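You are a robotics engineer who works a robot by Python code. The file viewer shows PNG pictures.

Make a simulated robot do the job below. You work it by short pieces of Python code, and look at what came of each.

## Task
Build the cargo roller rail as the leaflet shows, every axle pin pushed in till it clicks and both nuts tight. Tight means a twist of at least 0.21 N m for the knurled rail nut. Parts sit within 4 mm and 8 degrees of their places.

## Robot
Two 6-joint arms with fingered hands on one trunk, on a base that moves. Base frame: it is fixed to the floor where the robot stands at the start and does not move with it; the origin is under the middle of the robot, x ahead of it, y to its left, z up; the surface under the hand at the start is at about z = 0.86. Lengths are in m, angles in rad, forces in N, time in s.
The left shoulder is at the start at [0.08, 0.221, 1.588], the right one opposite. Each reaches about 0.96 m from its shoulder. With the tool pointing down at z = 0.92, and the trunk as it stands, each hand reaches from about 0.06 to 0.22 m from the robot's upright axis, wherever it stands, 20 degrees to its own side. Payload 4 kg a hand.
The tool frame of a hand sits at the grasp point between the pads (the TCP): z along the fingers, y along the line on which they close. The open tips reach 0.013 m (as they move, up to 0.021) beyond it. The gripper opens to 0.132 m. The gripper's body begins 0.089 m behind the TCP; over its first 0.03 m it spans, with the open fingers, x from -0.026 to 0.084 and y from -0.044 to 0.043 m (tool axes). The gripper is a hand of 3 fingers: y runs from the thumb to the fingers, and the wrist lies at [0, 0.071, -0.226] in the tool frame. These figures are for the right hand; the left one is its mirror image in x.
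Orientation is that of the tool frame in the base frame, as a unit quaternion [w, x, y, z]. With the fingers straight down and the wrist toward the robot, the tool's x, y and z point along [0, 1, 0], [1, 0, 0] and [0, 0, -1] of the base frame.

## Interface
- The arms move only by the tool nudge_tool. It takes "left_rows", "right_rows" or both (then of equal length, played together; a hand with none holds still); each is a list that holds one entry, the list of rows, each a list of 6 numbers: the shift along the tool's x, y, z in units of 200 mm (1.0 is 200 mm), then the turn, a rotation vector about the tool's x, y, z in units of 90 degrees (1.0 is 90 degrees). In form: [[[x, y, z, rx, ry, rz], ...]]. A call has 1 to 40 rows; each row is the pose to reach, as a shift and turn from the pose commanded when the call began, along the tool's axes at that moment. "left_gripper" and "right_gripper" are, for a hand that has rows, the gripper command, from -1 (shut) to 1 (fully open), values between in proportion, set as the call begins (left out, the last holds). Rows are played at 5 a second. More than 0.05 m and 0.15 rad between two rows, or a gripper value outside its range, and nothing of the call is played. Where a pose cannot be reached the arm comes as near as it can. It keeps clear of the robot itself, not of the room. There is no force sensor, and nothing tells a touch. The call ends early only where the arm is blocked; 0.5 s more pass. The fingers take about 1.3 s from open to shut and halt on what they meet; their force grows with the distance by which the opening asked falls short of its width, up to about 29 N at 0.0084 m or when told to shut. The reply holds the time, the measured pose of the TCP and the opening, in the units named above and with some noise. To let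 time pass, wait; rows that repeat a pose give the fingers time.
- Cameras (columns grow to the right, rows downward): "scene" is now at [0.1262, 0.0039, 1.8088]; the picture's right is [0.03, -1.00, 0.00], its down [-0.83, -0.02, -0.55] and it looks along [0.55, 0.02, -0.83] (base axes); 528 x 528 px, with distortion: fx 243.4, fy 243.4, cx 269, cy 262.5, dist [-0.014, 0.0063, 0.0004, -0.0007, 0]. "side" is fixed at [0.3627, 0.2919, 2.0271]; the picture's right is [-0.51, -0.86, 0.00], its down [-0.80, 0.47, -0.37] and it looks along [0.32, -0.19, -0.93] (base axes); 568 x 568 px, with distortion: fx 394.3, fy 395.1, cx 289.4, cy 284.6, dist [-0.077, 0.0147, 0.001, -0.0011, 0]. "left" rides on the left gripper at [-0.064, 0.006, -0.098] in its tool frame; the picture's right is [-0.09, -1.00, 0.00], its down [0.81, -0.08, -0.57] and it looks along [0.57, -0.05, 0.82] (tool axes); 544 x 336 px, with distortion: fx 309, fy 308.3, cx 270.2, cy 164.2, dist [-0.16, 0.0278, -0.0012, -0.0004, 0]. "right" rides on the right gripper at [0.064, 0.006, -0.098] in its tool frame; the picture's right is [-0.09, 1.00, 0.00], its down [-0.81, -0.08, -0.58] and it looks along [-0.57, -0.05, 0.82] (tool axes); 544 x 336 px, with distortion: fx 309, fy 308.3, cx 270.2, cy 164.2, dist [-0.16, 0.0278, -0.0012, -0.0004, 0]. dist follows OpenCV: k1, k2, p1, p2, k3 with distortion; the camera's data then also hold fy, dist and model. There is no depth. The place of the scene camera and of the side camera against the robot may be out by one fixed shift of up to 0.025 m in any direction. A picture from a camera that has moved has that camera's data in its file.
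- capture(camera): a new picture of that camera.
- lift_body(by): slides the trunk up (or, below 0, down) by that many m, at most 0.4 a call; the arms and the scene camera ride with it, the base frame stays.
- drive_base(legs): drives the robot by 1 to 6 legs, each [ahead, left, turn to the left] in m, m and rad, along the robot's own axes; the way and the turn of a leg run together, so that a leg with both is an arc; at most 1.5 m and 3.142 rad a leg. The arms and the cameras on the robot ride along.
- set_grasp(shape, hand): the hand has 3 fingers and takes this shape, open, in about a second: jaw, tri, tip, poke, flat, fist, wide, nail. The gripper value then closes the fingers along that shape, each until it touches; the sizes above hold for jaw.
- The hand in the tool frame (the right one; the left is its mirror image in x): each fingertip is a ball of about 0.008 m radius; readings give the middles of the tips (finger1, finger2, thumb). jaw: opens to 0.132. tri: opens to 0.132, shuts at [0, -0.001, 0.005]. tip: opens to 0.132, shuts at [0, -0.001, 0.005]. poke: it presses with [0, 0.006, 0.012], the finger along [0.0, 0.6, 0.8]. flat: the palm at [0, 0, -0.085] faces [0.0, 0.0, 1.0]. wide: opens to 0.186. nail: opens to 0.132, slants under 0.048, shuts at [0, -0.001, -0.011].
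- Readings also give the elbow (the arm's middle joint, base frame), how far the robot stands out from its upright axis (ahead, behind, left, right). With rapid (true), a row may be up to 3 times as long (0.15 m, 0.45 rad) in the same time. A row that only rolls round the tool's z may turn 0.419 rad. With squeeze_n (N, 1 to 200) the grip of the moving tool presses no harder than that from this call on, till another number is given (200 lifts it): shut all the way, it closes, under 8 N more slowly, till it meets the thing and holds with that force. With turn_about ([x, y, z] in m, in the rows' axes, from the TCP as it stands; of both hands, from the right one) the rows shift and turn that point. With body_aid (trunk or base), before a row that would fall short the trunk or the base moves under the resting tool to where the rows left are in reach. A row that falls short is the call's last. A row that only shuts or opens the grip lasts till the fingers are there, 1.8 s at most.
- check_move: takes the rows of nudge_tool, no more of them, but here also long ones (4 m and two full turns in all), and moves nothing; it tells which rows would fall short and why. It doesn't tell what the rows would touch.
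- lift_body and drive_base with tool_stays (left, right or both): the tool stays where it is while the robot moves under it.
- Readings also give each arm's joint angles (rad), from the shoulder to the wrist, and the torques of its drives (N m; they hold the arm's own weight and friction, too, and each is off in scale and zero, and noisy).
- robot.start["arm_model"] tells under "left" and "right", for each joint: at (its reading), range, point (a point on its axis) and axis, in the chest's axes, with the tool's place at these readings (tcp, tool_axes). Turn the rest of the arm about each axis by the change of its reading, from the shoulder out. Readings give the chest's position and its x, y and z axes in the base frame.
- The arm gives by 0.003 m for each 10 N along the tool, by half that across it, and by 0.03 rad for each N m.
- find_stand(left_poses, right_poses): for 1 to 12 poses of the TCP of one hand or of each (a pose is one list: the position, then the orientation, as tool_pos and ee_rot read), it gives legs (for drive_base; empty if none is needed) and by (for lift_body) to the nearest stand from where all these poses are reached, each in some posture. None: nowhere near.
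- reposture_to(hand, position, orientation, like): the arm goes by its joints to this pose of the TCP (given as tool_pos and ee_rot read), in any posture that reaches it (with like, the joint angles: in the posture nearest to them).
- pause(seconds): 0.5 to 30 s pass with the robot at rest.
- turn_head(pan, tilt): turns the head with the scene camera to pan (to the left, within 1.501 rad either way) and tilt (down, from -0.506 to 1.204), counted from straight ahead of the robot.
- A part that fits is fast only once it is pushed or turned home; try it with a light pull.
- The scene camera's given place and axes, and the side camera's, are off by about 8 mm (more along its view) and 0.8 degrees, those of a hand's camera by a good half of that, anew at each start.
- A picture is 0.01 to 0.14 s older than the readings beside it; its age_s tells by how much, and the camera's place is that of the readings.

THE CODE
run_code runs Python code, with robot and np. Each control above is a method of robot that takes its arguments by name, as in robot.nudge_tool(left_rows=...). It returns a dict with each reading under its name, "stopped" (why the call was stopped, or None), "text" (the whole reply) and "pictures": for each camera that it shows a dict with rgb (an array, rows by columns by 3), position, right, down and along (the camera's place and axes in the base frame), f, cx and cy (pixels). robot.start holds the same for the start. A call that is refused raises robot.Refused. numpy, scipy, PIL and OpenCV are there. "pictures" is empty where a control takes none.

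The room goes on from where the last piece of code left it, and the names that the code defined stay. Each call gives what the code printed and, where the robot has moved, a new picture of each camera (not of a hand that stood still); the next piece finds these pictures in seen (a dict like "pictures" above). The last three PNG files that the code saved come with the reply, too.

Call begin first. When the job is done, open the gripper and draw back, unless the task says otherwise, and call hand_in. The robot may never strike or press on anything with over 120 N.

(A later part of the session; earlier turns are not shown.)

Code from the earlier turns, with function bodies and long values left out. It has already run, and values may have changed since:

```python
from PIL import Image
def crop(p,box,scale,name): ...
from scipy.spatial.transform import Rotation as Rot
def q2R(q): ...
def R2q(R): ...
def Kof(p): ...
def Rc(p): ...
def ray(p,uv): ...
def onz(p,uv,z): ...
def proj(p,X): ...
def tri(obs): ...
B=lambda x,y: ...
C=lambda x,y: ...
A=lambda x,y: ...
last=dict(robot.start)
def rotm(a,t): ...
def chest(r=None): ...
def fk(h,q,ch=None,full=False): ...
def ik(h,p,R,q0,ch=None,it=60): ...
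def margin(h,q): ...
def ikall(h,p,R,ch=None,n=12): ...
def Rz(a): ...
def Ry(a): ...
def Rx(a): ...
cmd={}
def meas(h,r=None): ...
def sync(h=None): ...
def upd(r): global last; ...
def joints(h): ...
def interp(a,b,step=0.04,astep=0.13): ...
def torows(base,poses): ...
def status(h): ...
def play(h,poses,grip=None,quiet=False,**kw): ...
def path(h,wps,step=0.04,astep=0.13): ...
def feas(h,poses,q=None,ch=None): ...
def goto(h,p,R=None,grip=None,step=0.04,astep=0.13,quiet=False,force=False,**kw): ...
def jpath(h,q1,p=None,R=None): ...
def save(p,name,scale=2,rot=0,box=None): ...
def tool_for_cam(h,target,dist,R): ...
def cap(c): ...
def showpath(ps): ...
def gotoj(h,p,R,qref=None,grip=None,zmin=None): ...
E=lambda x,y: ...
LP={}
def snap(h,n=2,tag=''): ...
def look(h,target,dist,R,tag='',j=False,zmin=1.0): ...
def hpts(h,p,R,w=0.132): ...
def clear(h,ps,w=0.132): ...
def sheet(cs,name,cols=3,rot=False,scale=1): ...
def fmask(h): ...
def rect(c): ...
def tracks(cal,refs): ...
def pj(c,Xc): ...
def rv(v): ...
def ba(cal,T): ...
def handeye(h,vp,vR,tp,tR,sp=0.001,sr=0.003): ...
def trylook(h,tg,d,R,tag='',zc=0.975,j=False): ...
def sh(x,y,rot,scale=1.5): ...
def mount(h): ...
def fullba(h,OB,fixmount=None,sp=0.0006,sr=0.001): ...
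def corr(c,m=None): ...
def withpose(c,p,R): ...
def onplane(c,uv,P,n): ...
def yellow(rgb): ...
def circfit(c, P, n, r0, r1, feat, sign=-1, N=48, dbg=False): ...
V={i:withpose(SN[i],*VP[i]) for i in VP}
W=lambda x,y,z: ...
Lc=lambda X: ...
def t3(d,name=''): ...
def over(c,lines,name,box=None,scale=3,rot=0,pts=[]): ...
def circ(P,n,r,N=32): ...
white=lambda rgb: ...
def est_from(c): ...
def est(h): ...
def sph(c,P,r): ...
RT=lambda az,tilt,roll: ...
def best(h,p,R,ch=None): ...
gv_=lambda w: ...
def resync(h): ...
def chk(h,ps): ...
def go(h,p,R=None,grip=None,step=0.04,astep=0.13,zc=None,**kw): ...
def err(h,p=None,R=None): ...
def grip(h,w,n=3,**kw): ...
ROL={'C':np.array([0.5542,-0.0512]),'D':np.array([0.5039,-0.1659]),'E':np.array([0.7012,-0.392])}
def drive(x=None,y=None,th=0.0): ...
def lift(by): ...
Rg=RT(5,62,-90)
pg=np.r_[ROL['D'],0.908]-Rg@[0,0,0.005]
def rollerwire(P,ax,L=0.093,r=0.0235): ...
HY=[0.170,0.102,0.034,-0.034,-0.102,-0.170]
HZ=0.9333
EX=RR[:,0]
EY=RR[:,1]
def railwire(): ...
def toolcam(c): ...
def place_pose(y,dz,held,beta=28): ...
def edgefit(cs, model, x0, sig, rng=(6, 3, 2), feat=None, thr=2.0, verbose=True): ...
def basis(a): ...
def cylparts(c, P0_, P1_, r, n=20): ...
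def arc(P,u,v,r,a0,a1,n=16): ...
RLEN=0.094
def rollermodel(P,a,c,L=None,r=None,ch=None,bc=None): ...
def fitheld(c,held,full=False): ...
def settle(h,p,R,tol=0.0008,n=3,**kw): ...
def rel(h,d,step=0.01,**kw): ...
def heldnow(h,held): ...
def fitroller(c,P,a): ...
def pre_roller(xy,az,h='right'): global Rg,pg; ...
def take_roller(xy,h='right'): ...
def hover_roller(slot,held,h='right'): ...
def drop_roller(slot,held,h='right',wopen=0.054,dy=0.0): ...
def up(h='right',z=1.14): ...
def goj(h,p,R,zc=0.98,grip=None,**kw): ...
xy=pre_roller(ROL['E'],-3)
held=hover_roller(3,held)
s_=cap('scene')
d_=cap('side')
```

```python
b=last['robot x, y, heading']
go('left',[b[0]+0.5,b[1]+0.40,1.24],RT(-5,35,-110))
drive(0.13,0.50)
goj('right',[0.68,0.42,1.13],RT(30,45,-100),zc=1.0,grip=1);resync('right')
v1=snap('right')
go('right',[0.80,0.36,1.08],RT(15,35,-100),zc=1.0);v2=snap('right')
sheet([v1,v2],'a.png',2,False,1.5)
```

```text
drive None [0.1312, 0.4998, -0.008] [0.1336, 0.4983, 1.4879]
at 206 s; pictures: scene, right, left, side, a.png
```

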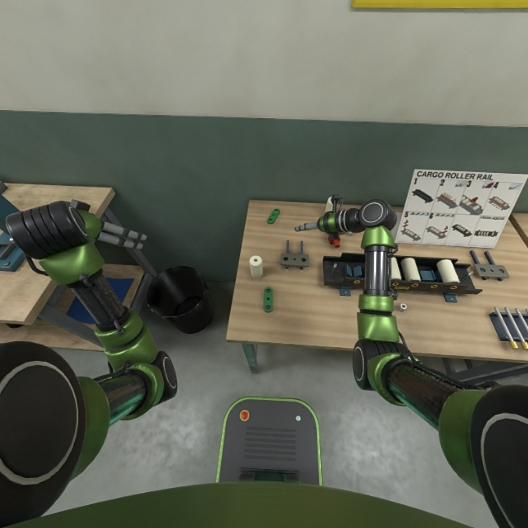

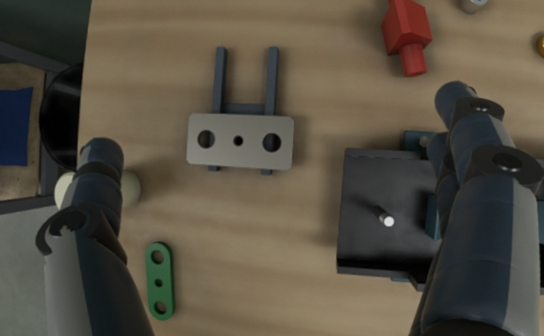

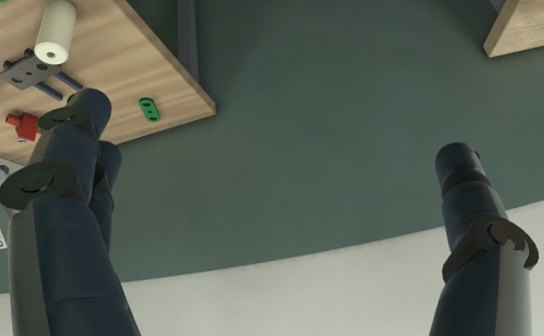

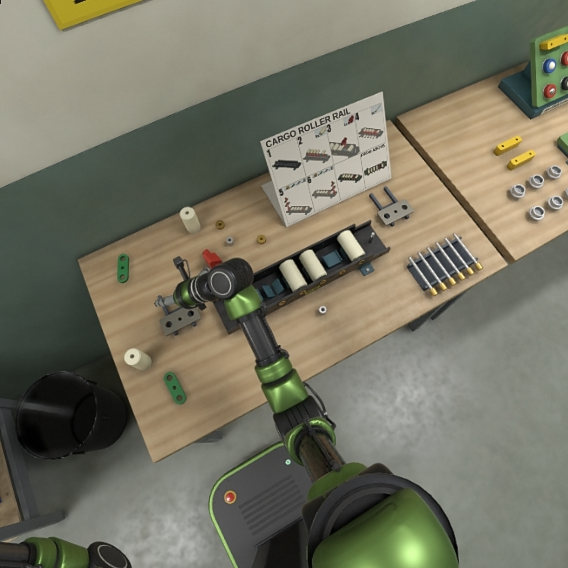

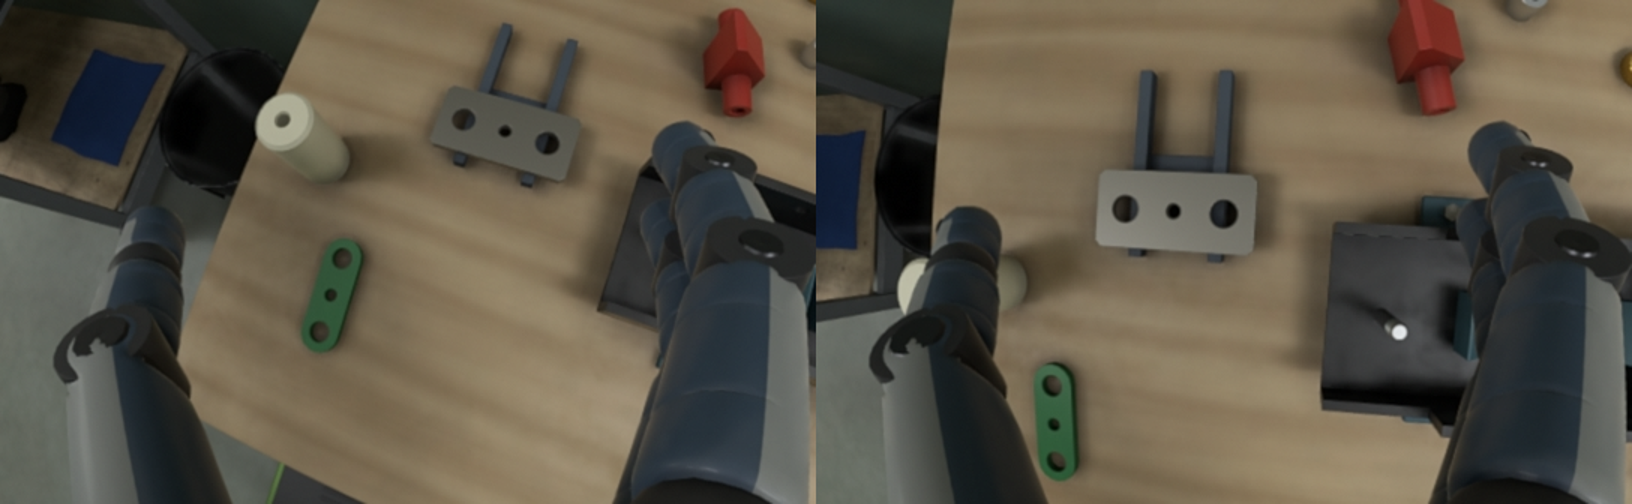

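```python
c1,c2=corr(v1),corr(v2);VL=(c1,c2)
print('plateL',tri([(c1,sh(505,131,0)),(c2,sh(1173,211,0))]),'green2',tri([(c1,sh(330,295,0)),(c2,sh(1053,424,0))]),'stud',onz(c2,sh(1399,332,0),0.9495),W(0,0.2445,0.9495))
xyB=onz(c1,sh(283,120,0),0.9543)[:2];print(xyB)
xy=pre_roller(xyB,28)
held=take_roller(xy)
```

```text
plateL (array([0.8109, 0.4279, 0.8772]), [array([0.1, 0.1]), array([-0.1, -0.1])]) green2 (array([0.634 , 0.5307, 0.8644]), [array([0., 0.]), array([-0., -0.])]) stud [0.7453 0.2827 0.9495] [0.7466 0.2821 0.9495]
[0.7489 0.5783]
fit n 123 med px 0.04 inl 0.93
roller [0.7496 0.5772 0.909 ] [-0.0025 -0.0031  1.    ]
top [0.7503 0.5776 0.9543]
right at [0.7477 0.5776 0.9085] err mm [ 1.3  2.1 -1.4] deg [-0.22 -0.1   0.08] w 0.085 q [-0.35  0.14  0.    1.23  1.26 -0.88  0.36]
w 0.0424
fit n 130 med px 0.02 inl 0.95
held (array([0.0003, 0.0002, 0.0017]), array([ 0.8732,  0.0092, -0.4874])) rail pos [-0.006   0.5403  1.1285] axis [-0.0158 -0.0134  0.9998]
at 218 s; pictures: scene, right, side, a.png
```

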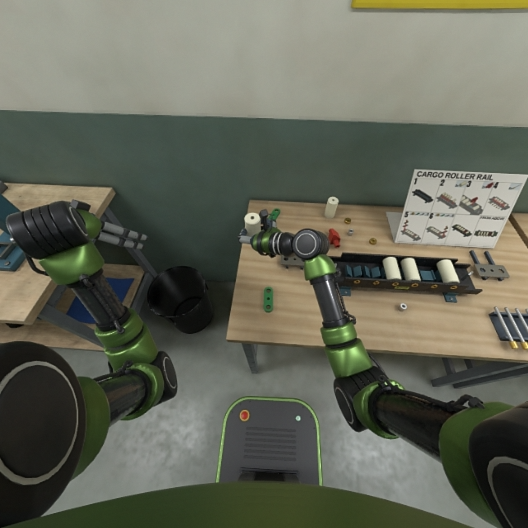

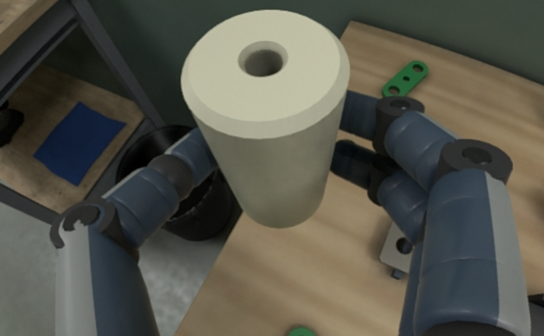

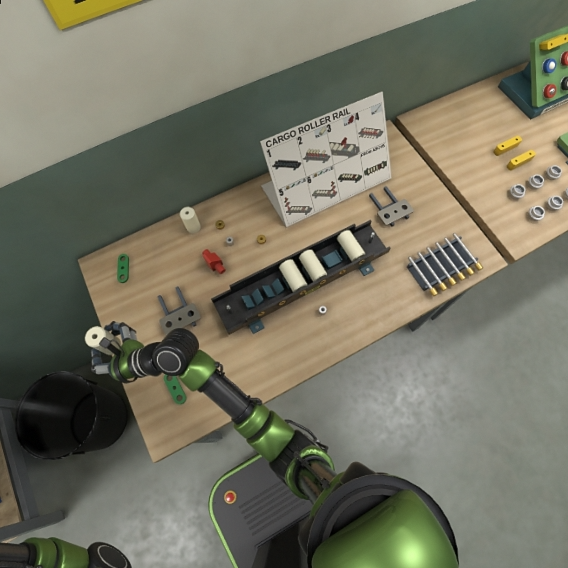

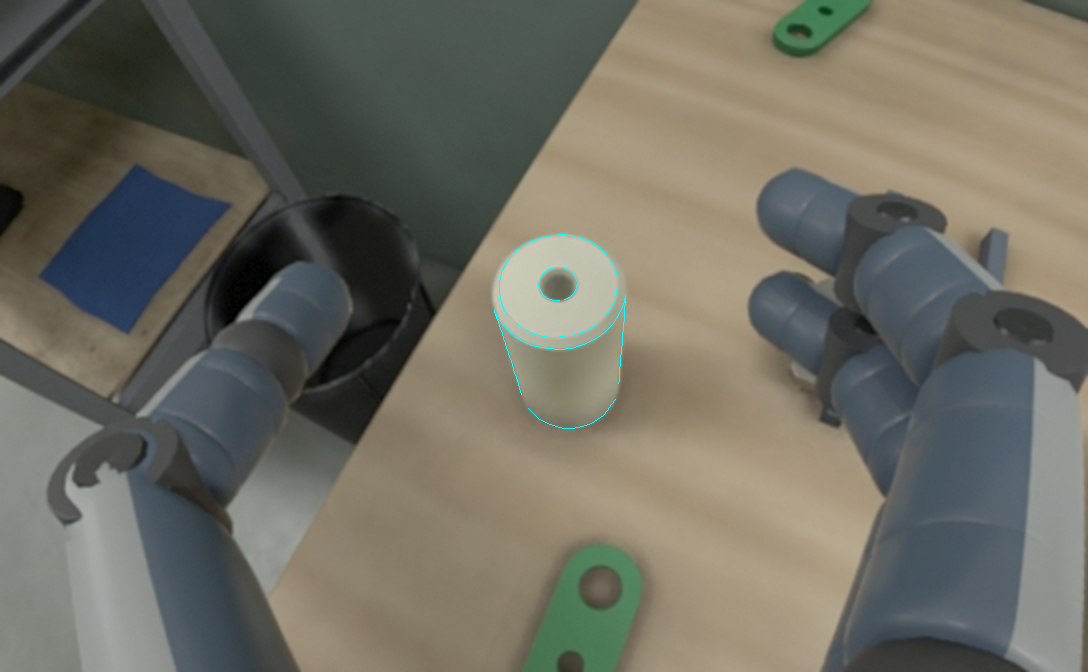

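```python
def drop_roller(slot,held,h='right',wopen=0.054,dy=0.0):
    y=HY[slot-1];dz=0.003+0.8*max(0,0.0045-held[0][2])
    rel(h,[0,0,-0.033],step=0.012);held=heldnow(h,held)
    e=est(h);d=W(0,y,HZ+dz)-(e[0]+e[1]@held[0]);assert np.abs(d[:2]).max()<0.005
    rel(h,d*[0.7,0.7,1],step=0.008);held=heldnow(h,held)
    if dy: play(h,[cmd[h],(cmd[h][0]+dy*EY,cmd[h][1]),(cmd[h][0]+dy*EY,cmd[h][1]),(cmd[h][0]+dy*EY,cmd[h][1])],gv_(wopen),quiet=True)
    else: grip(h,wopen,4)
    rel(h,[-0.003,0,0.03],step=0.01);rel(h,[-0.06,0,0.06],step=0.03,grip=gv_(0.085))
    c=corr(snap(h));over(c,railwire()+sum([rollermodel(W(0,yy,HZ),-EX,c) for yy in HY],[]),'a.png',None,2.5,1)
go('right',[0.68,0.42,1.14],RT(15,55,-90),zc=1.0)
drive(0.09,0.27)
held=hover_roller(2,held)
drop_roller(2,held,wopen=0.051,dy=0.001)
```

```text
drive None [0.0873, 0.27, -0.02] [0.0918, 0.2754, 1.4877]
fit n 124 med px 0.05 inl 0.94
held (array([0.0002, 0.0003, 0.0017]), array([ 0.858 ,  0.0113, -0.5135])) rail pos [-0.0484  0.1025  1.1048] axis [-0.9993  0.0005  0.0369]
fit n 119 med px 0.03 inl 0.96
held (array([0.0001, 0.0003, 0.0017]), array([ 0.8563,  0.012 , -0.5164])) rail pos [-0.0005  0.0995  0.9854] axis [-1.      0.0039  0.0015]
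right at [0.7425 0.1382 0.9887] err mm [ 1.3 -1.1  0.9] deg [0.32 0.02 0.25] w 0.0422 q [-0.35  0.29  0.    1.52 -0.83 -1.58 -1.12]
fit n 109 med px 0.04 inl 0.94
held (array([0.0001, 0.0003, 0.0016]), array([ 0.8553,  0.0121, -0.5179])) rail pos [0.0001 0.1001 0.9536] axis [-1.     -0.0046  0.0041]
fit n 100 med px 0.23 inl 0.96
held (array([0.0003, 0.0002, 0.0014]), array([ 0.8505,  0.0096, -0.526 ])) rail pos [-0.0001  0.1017  0.9405] axis [-0.9999 -0.0086  0.0104]
at 237 s; pictures: scene, right, left, side, a.png
```

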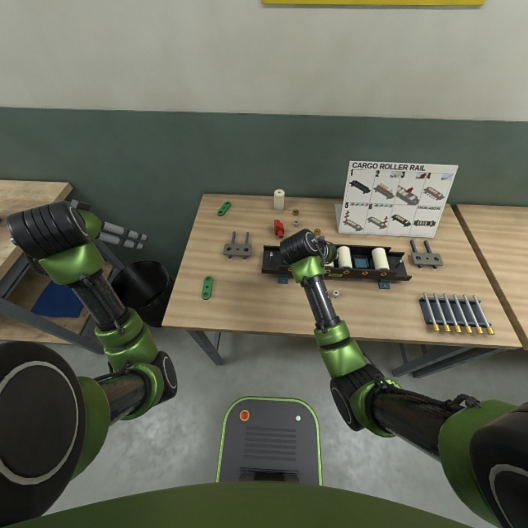

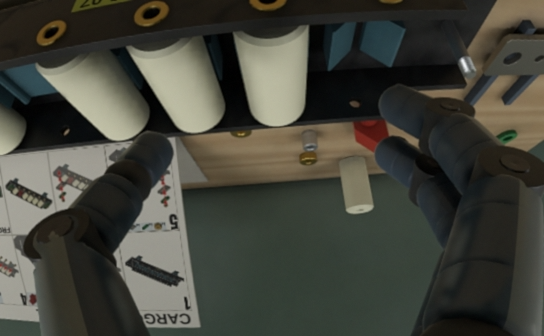

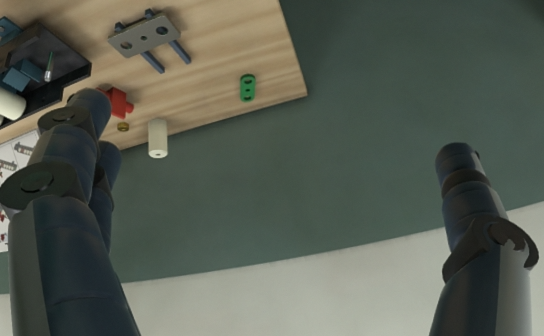

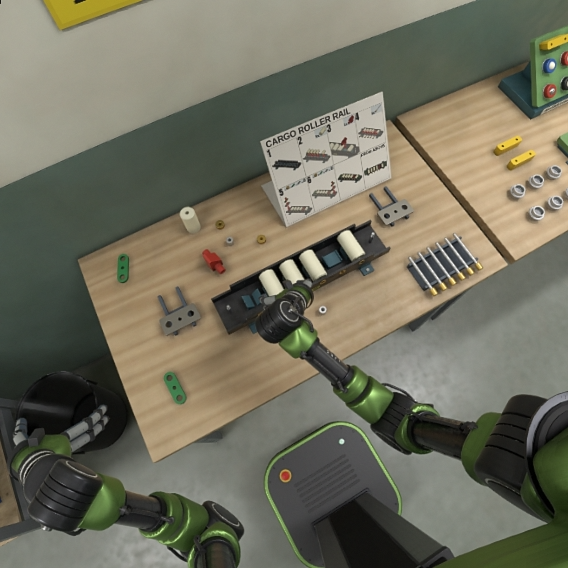

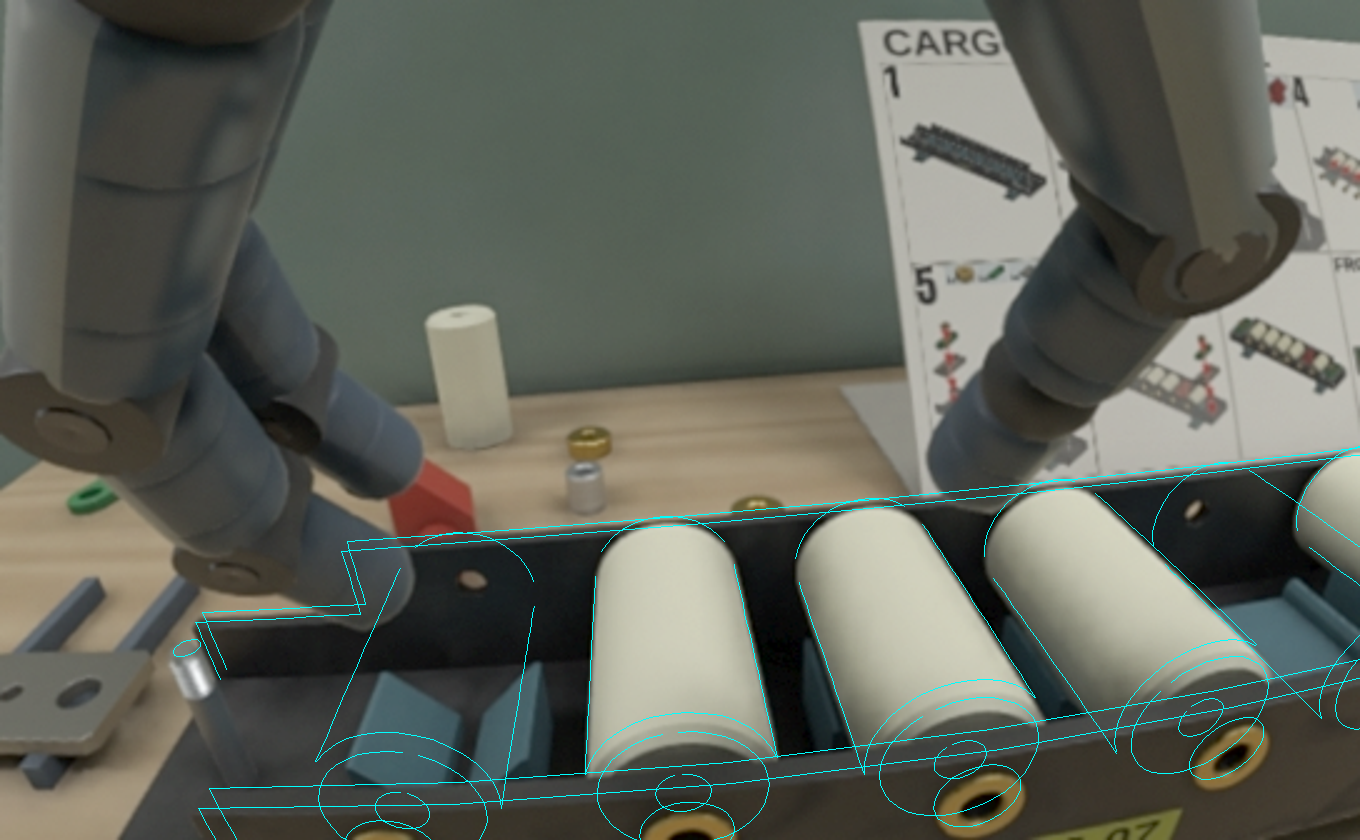

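```python
up(z=1.16)
goj('right',[0.70,0.14,1.24],RT(10,50,-100),zc=1.05,grip=1)
lift(-0.09)
drive(0.28,0.24)
print(last['right_elbow'],last['left_elbow'],last['left_tool_pos'])
va=[]
for tg_,d,az,tilt,roll in [((0.98,0.19,0.88),0.32,15,45,-100),((0.94,0.25,0.89),0.25,25,40,-100),((1.05,0.36,0.88),0.34,35,58,-95)]:
    c=trylook('right',tg_,d,RT(az,tilt,roll),'top')
    if c: va.append(c)
sheet(va,'a.png',2,False,1.5)
```

```text
lift None [0.0921, 0.2704, 1.3985]
drive None [0.276, 0.2425, -0.019] [0.2769, 0.2411, 1.3978]
[0.4721, 0.0148, 1.0415] [0.4558, 0.5051, 1.0351] [0.7812, 0.6355, 1.1533]
right t=251 pos [0.953  0.149  1.0771] err mm [-1.8 -1.5 -1.1] rot err deg [0.1 0.1 0.1] w 0.1316 q [-0.06  0.34  0.    1.87  0.86 -1.47  1.48]
right t=253 pos [0.9383 0.226  1.022 ] err mm [-1.4 -0.7  0.4] rot err deg [-0.1  0.  -0.1] w 0.1316 q [-0.18  0.35  0.    1.73  0.87 -1.48  1.41]
right t=255 pos [0.9936 0.2911 1.085 ] err mm [-0.3 -1.  -0.6] rot err deg [-0.2 -0.2  0.1] w 0.1316 q [-0.22  0.48  0.    1.55  1.06 -1.4   1.02]
at 256 s; pictures: scene, right, left, side, a.png
```

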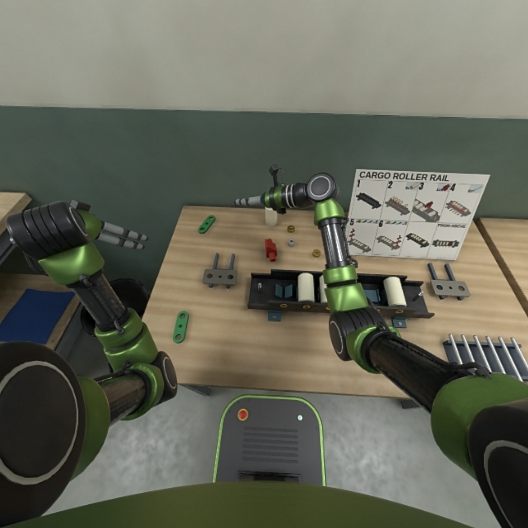

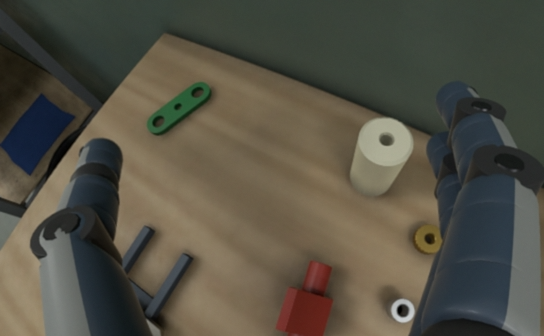

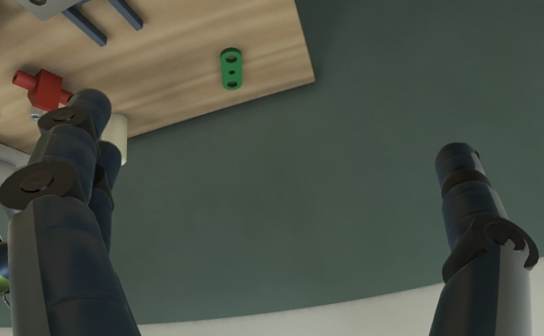

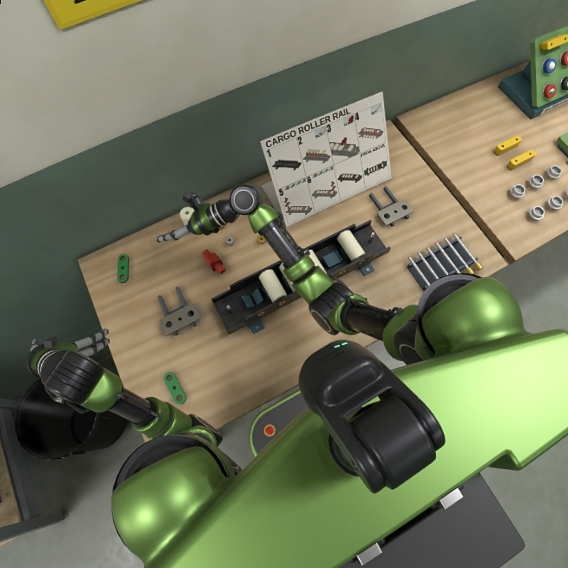

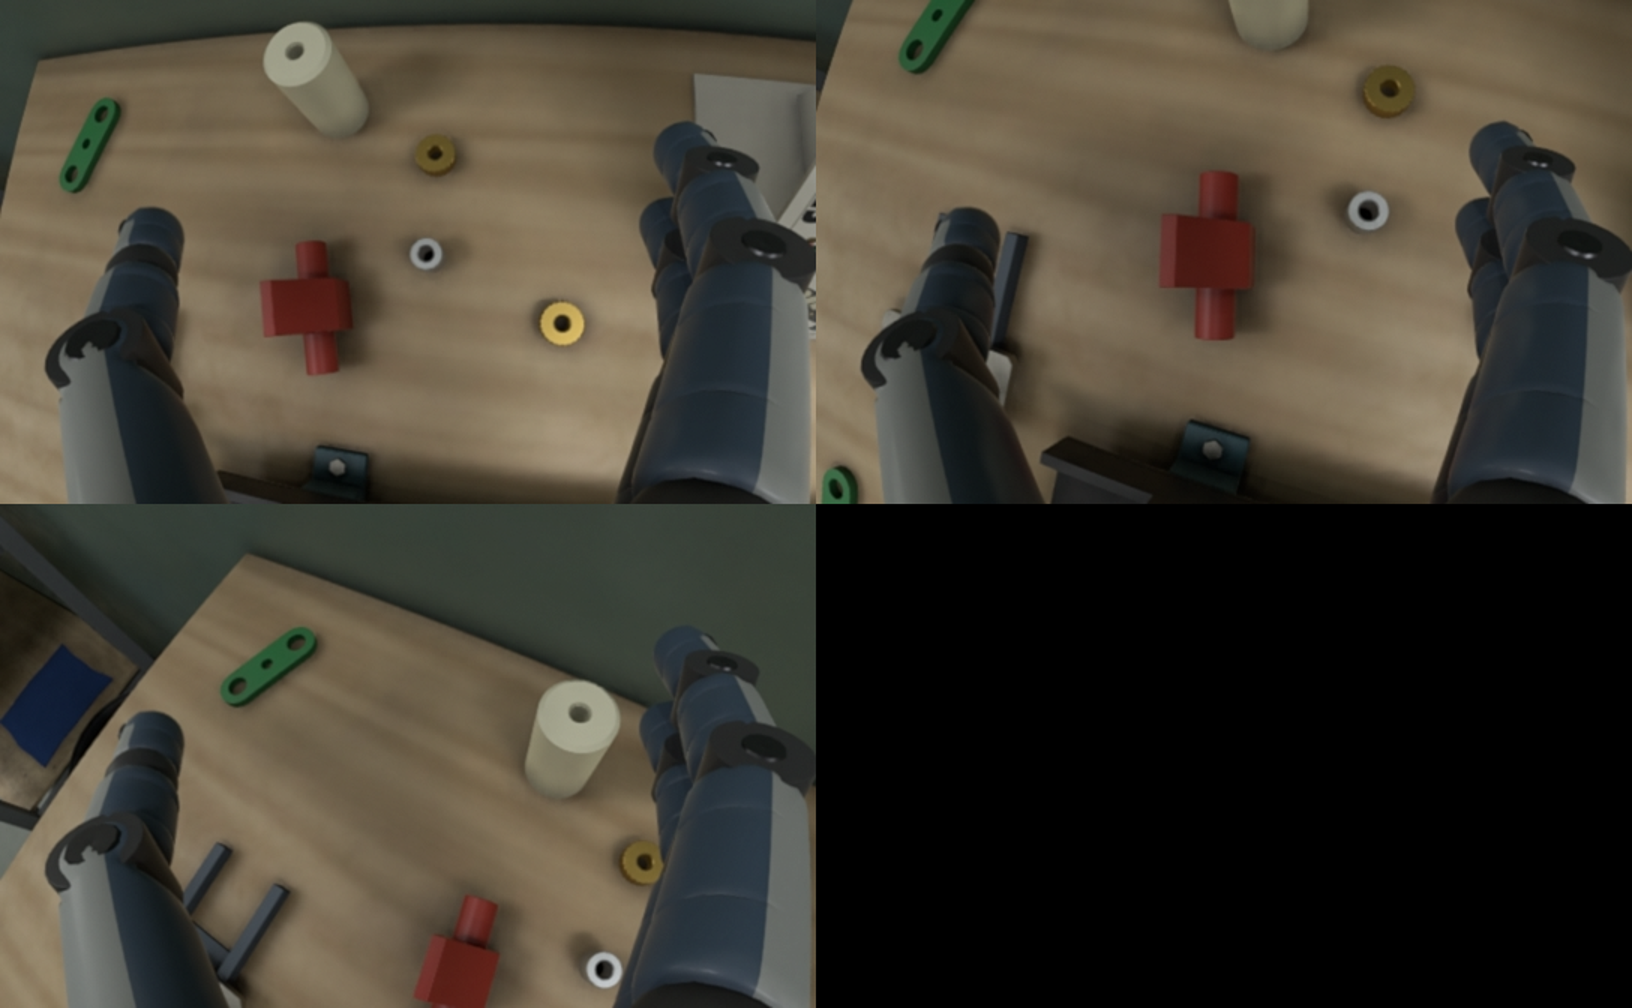

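```python
A0,A1,A2=[corr(c) for c in va]
def tt(name,*obs):
    X,e=tri(obs);print(name,X,np.abs(e).max());return X
xA=tt('A',(A0,sh(294,51,0)),(A2,sh(580,713,0)))
G1=tt('green1',(A0,sh(86,144,0)),(A2,sh(266,664,0)),(A1,sh(937,15,0)))
G1a=tt('green1a',(A0,sh(102,113,0)),(A2,sh(298,643,0)));G1b=tt('green1b',(A0,sh(72,177,0)),(A2,sh(236,688,0)))
N1=tt('nut1',(A0,sh(435,152,0)),(A1,sh(1390,88,0)),(A2,sh(644,862,0)))
S1=tt('sp1',(A0,sh(426,254,0)),(A1,sh(1369,211,0)),(A2,sh(604,970,0)))
pa=tt('pawl top far',(A0,sh(261,283,0)),(A1,sh(1161,215,0)),(A2,sh(429,937,0)));pb=tt('pawl top near',(A0,sh(265,337,0)),(A1,sh(1160,286,0)))
tt('pawl shoulder far',(A0,sh(346,279,0)),(A1,sh(1252,225,0)),(A2,sh(498,953,0)))
tt('boss far top',(A0,sh(311,242,0)),(A1,sh(1219,172,0)));tt('boss near top',(A0,sh(322,374,0)),(A1,sh(1215,339,0)))
save(V[15],'a.png',8,180,(210,200,310,300));save(VL[0],'b.png',8,0,(440,0,540,100))
```

```text
A [1.0863 0.2552 0.9568] 0.8
green1 [1.0691 0.5213 0.8671] 1.2
green1a [1.0971 0.5013 0.8734] 0.8
green1b [1.0362 0.5361 0.8648] 0.4
nut1 [1.0471 0.1748 0.8753] 1.7
sp1 [0.9703 0.1753 0.8878] 1.5
pawl top far [0.9418 0.2765 0.9242] 2.6
pawl top near [0.9095 0.2657 0.9324] 0.6
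pawl shoulder far [0.9511 0.2372 0.8705] 1.8
boss far top [0.9766 0.26   0.887 ] 0.2
boss near top [0.8851 0.2406 0.8946] 0.4
at 256 s; pictures: a.png, b.png
```

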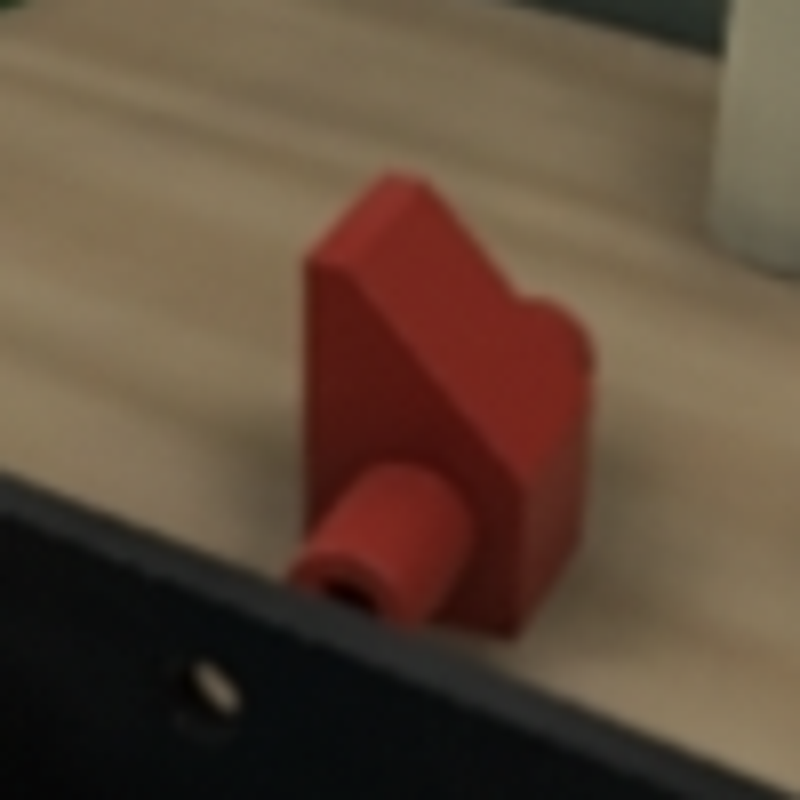

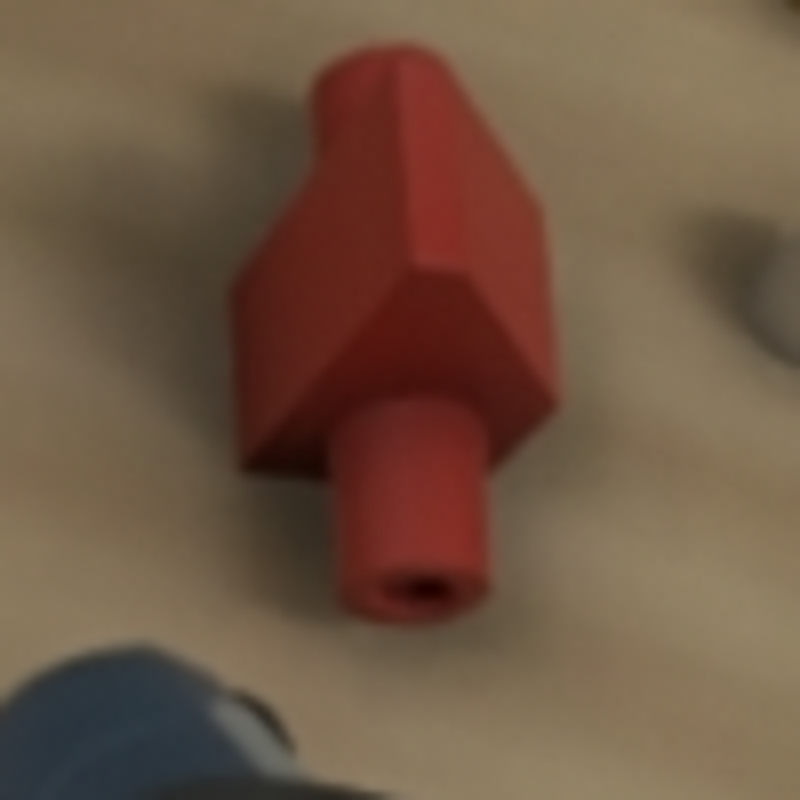

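```python
def seg(a,b,n=8,m=0.12): return a+(b-a)*np.linspace(m,1-m,n)[:,None]
def pawlmodel(P,R,D,c):
    # frame: origin on the axle's middle; x along the axle, y toward the tall face, z up
    wa,wb,h0,h1,h2,t,d,Lb,rb=D
    pr=np.array([[wa,-h0],[wa,h2],[wa-t,h2],[-wb,h1],[-wb,-h0]]);n=5;cam=(c['position']-P)@R;out=[]
    vis=[]
    for i in range(n):
        a,b=pr[i],pr[(i+1)%n];e=b-a;nn=np.array([e[1],-e[0]]);vis.append((cam[1:]-a)@nn>0)
    for sx in(-1,1):
        fv=sx*cam[0]>d
        for i in range(n):
            if fv or vis[i]: out.append(seg(np.r_[sx*d,pr[i]],np.r_[sx*d,pr[(i+1)%n]]))
        S_,u,v=cylparts({'position':cam},np.array([sx*(d+.004),0,0]),np.array([sx*(Lb-.002),0,0]),rb,6)
        out+=S_;out.append(arc(np.array([sx*Lb,0,0]),u,v,rb,*((0,340) if sx*cam[0]>Lb else (-70,70)),10))
    for i in range(n):
        if vis[i] or vis[i-1]: out.append(seg(np.r_[-d,pr[i]],np.r_[d,pr[i]]))
    return [P+L@R.T for L in out]
red=lambda rgb:rgb[...,0].astype(float)*0.6-rgb[...,1]*1.0
D0=np.array([.021,.021,.020,.010,.048,.007,.019,.047,.010])
pv=[V[15],VL[0],VL[1],A0,A1,V[23],V[24]]
def pm(x,c):
    k=[i for i,a in enumerate(pv) if a is c][0];o=x[12+3*k:15+3*k]
    return pawlmodel(np.array([x[0],x[1],0.8603+x[5]])+o,Rz(x[2]),x[3:12],c0s[k] if False else c)
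def frozen(model,x0):
    return model
x0=np.r_[0.931,0.250,12,D0,np.zeros(21)]
try:
    x=edgefit(pv,pm,x0,[.005,.005,5]+[.004]*9+[.0005]*21,rng=(5,3,2,2))
except Exception as ex: print('ex',ex);x=x0
print(x[:12]);PD=x[3:12];PAWL=(np.array([x[0],x[1],0.8603+x[5]]),Rz(x[2]))
ims=[]
for c in pv[:6]:
    u,v=proj(c,PAWL[0])[0].astype(int);ims.append(np.array(over(c,pm(x,c),None,(u-60,v-65,u+60,v+55),4)))
save(np.vstack([np.hstack(ims[:3]),np.hstack(ims[3:])]),'a.png',1)
```

```text
fit n 878 med px 0.23 inl 0.91
[ 0.9301  0.2541 10.9109  0.0197  0.02    0.0197  0.0118  0.0449  0.0078  0.018   0.047   0.0112]
at 256 s; pictures: a.png
```

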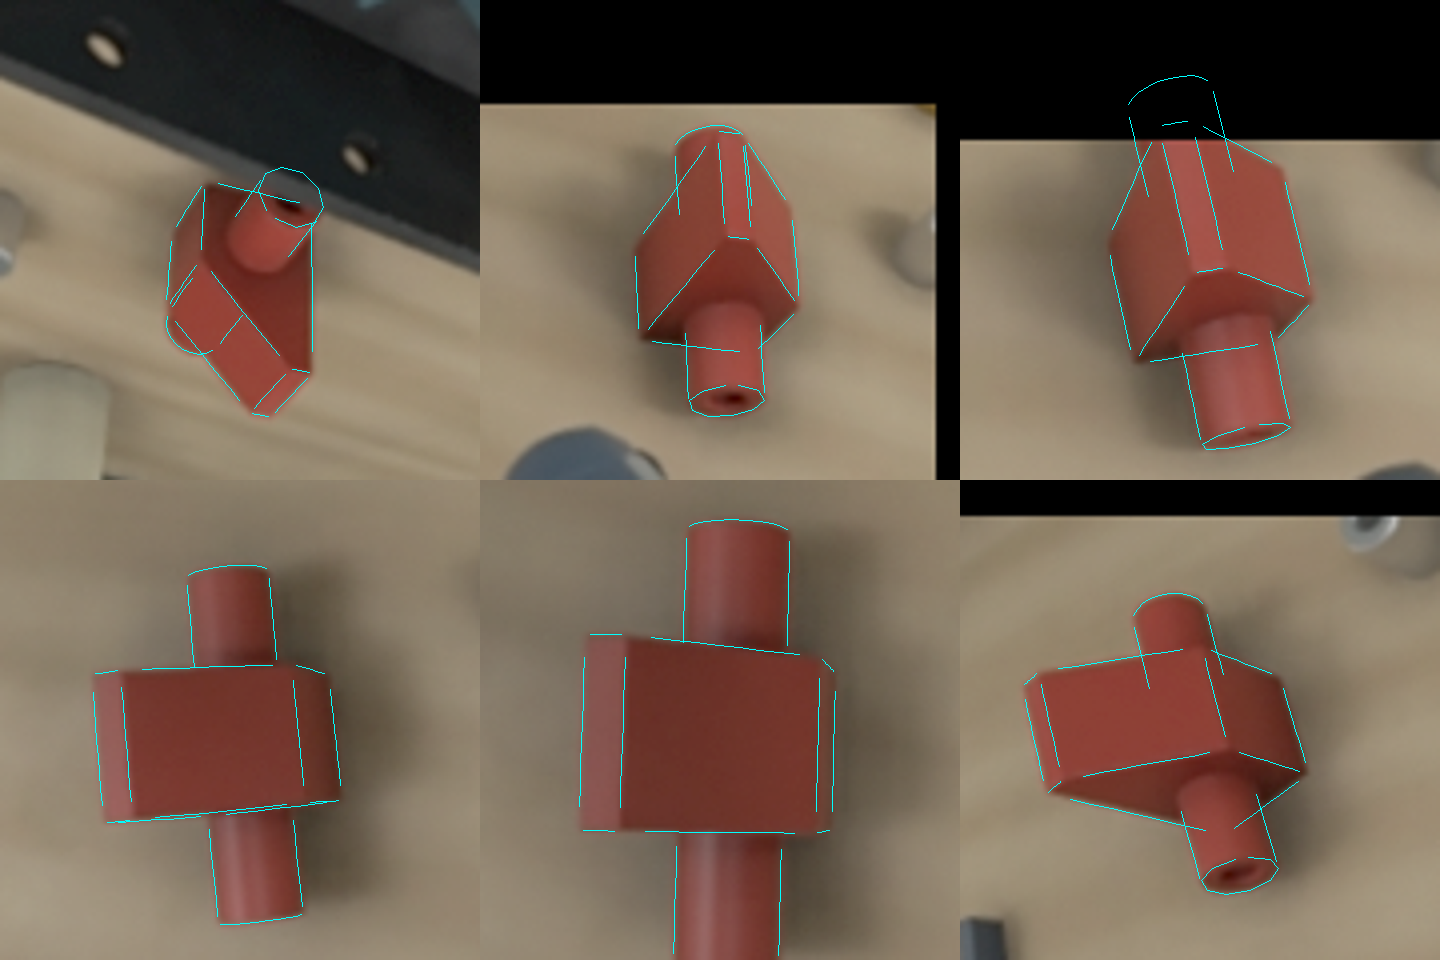

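```python
for az,al in((28,62),(28,57),(22,57)):
    R=RT(az,al,-90);q=best('right',np.r_[xA[:2],0.9075]-R@[0,0,.005],R)
    print(az,al,q,None if q is None else fk('right',q,None,True)[2][2:5])
```

```text
28 62 [-0.1502  0.7226  0.      0.5812  1.2929 -1.0595  0.2217] [[0.6224 0.0552 1.1424]
 [0.7172 0.0677 1.0771]
 [0.9397 0.0972 1.0158]]
28 57 [-0.156   0.7435  0.      0.5959  1.202  -1.0845  0.3533] [[0.6275 0.0575 1.1483]
 [0.7244 0.071  1.0864]
 [0.9487 0.102  1.0331]]
22 57 [-0.185   0.6695  0.      0.7314  1.1654 -0.9862  0.477 ] [[0.6072 0.0624 1.1281]
 [0.7073 0.0792 1.0723]
 [0.9335 0.1172 1.0331]]
at 256 s; pictures: none, as the robot has not moved
```

```python
def pre_roller(xy,az,h='right',al=62):
    global Rg,pg
    Rg=RT(az,al,-90);pg=np.r_[xy,0.9075]-Rg@[0,0,0.005]
    go(h,pg-Rg[:,2]*0.05+[0,0,0.10],Rg,grip=gv_(0.085),zc=0.97);resync(h)
    c=corr(snap(h));P,a=fitroller(c,np.r_[xy,0.9073],[0,0,1]);print('roller',P,a)
    top=P+a*RLEN/2;d=top-c['position'];top=c['position']+d*(0.9543-c['position'][2])/d[2];print('top',top)
    over(c,rollermodel(P,a,c),'a.png',None,2)
    pg=np.r_[top[:2],0.9075]-Rg@[0,0,0.005];return top[:2]
xy=pre_roller(xA[:2],22,al=59)
held=take_roller(xy)
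```

```text
fit n 117 med px 0.03 inl 0.91
roller [1.0874 0.254  0.9097] [-0.005  -0.0009  1.    ]
top [1.0883 0.2545 0.9543]
right at [1.0845 0.2532 0.9104] err mm [0.1 0.3 0.4] deg [-0.14 -0.08  0.12] w 0.0848 q [-0.18  0.64  0.    0.77  1.19 -0.98  0.44]
w 0.0422
fit n 119 med px 0.04 inl 0.93
held (array([0.    , 0.0002, 0.0039]), array([ 0.8526,  0.0095, -0.5225])) rail pos [0.3424 0.2272 1.1294] axis [ 0.0014 -0.0183  0.9998]
at 266 s; pictures: scene, right, side, a.png
```

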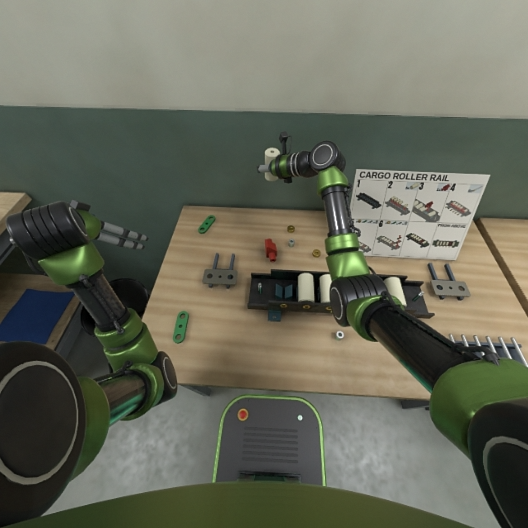

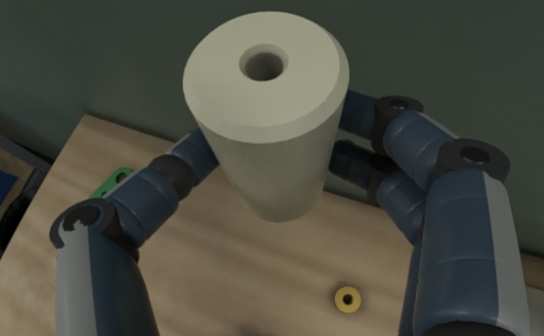

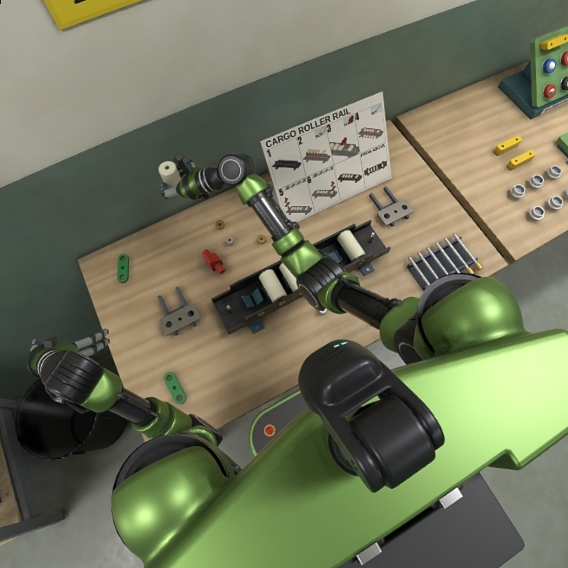

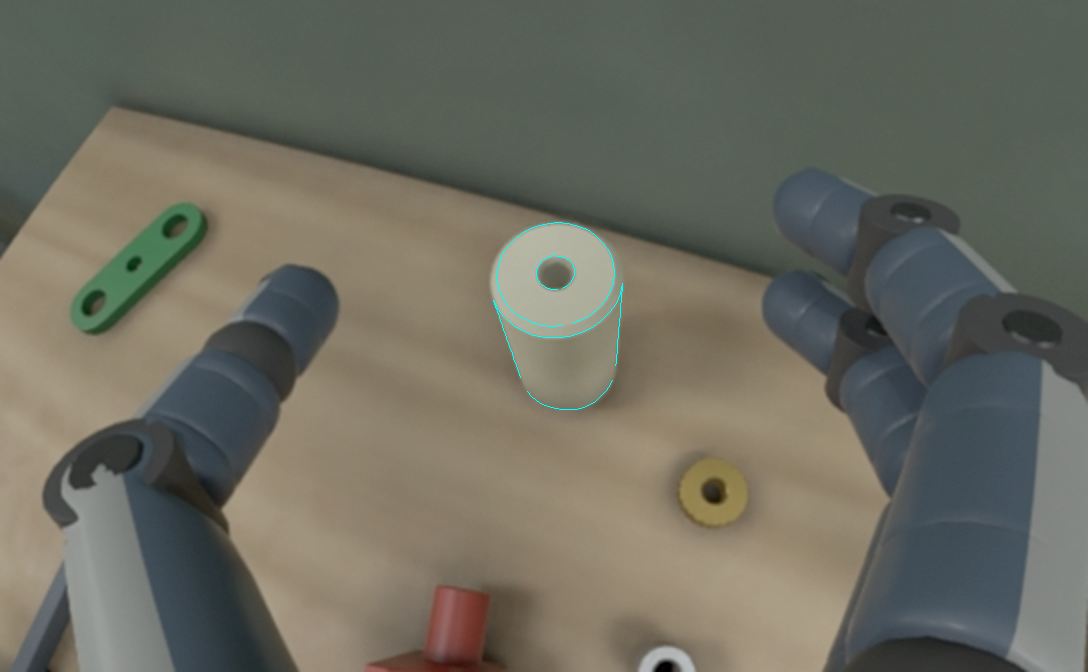

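```python
go('right',[0.88,0.2,1.12],RT(12,55,-90),zc=1.0)
lift(0.09)
drive(0.10,0.34)
held=hover_roller(1,held)
drop_roller(1,held,wopen=0.051,dy=0.001)
```

```text
lift None [0.2774, 0.2407, 1.486]
drive None [0.0963, 0.3394, -0.022] [0.0964, 0.3424, 1.4856]
fit n 121 med px 0.13 inl 0.95
held (array([ 0.0003, -0.0007,  0.0047]), array([ 0.82  , -0.0013, -0.5724])) rail pos [-0.0515  0.1677  1.1044] axis [-0.9979 -0.0088  0.0648]
fit n 120 med px 0.16 inl 0.94
held (array([ 0.0003, -0.0007,  0.0047]), array([ 0.8186, -0.0011, -0.5743])) rail pos [0.0018 0.1717 0.9873] axis [-1.      0.0014  0.0005]
right at [0.7419 0.2105 0.9903] err mm [ 0.2  2.2 -0.1] deg [-0.22 -0.06 -0.02] w 0.0411 q [-0.38  0.25  0.    1.56 -0.87 -1.56 -1.05]
fit n 112 med px 0.19 inl 0.94
held (array([ 0.0003, -0.0007,  0.0046]), array([ 0.8275, -0.003 , -0.5614])) rail pos [-0.0019  0.1704  0.9533] axis [-0.9999 -0.0032 -0.016 ]
fit n 90 med px 0.04 inl 0.93
held (array([ 0.0005, -0.0007,  0.0043]), array([ 0.8271, -0.0026, -0.562 ])) rail pos [0.0006 0.1706 0.9349] axis [-0.9999 -0.0008 -0.015 ]
at 290 s; pictures: scene, right, left, side, a.png
```

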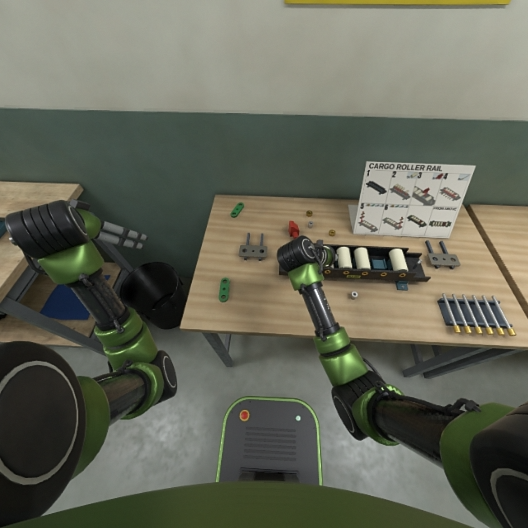

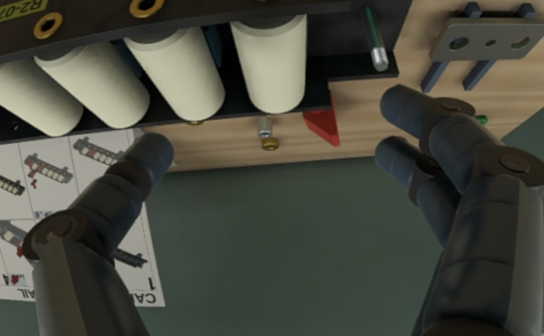

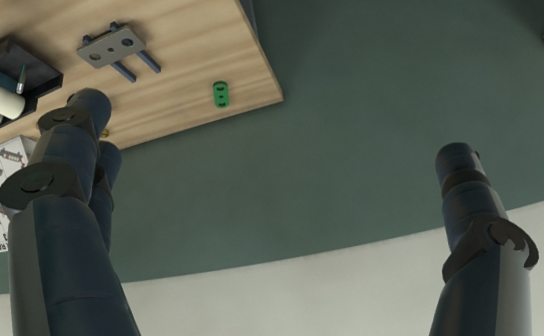

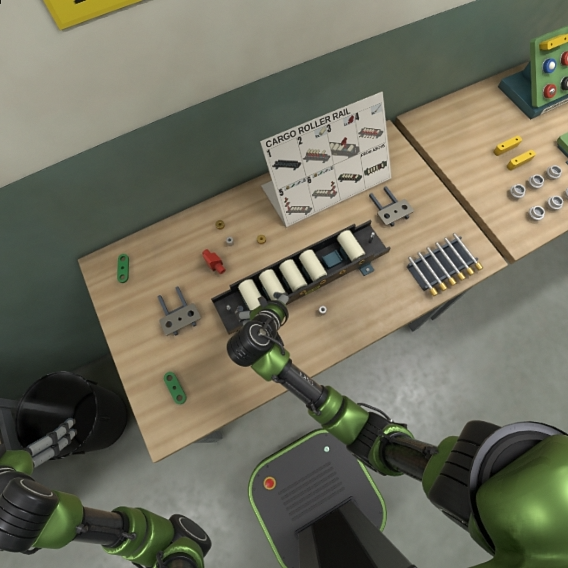

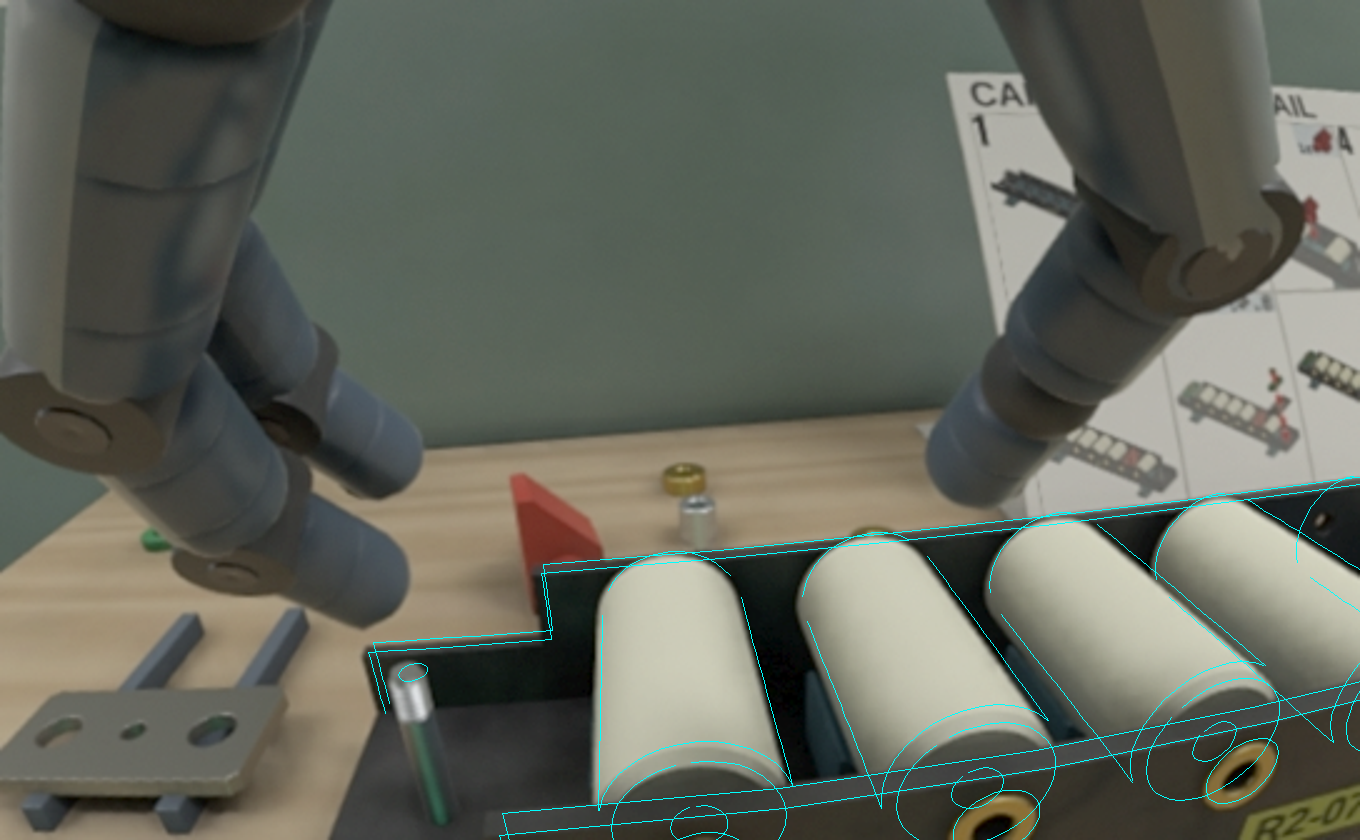

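```python
def zoom(p,box,s,rot=180,g=0.6):
    im=Image.fromarray(p['rgb']).crop(box).point(lambda v:255*(v/255)**g);return im.resize((im.width*s,im.height*s),Image.LANCZOS).rotate(rot)
a=zoom(LP['p3'],(280,115,350,195),10);b=zoom(LP['p3'],(230,225,300,290),10)
im=Image.new('RGB',(1400,800));im.paste(a,(0,0));im.paste(b,(700,0));im.save('a.png')
a=zoom(LP['p8'],(275,75,365,145),10);b=zoom(LP['p8'],(120,95,200,165),10)
im=Image.new('RGB',(1700,700));im.paste(a,(0,0));im.paste(b,(900,0));im.save('b.png')
```

```text
at 290 s; pictures: a.png, b.png
```

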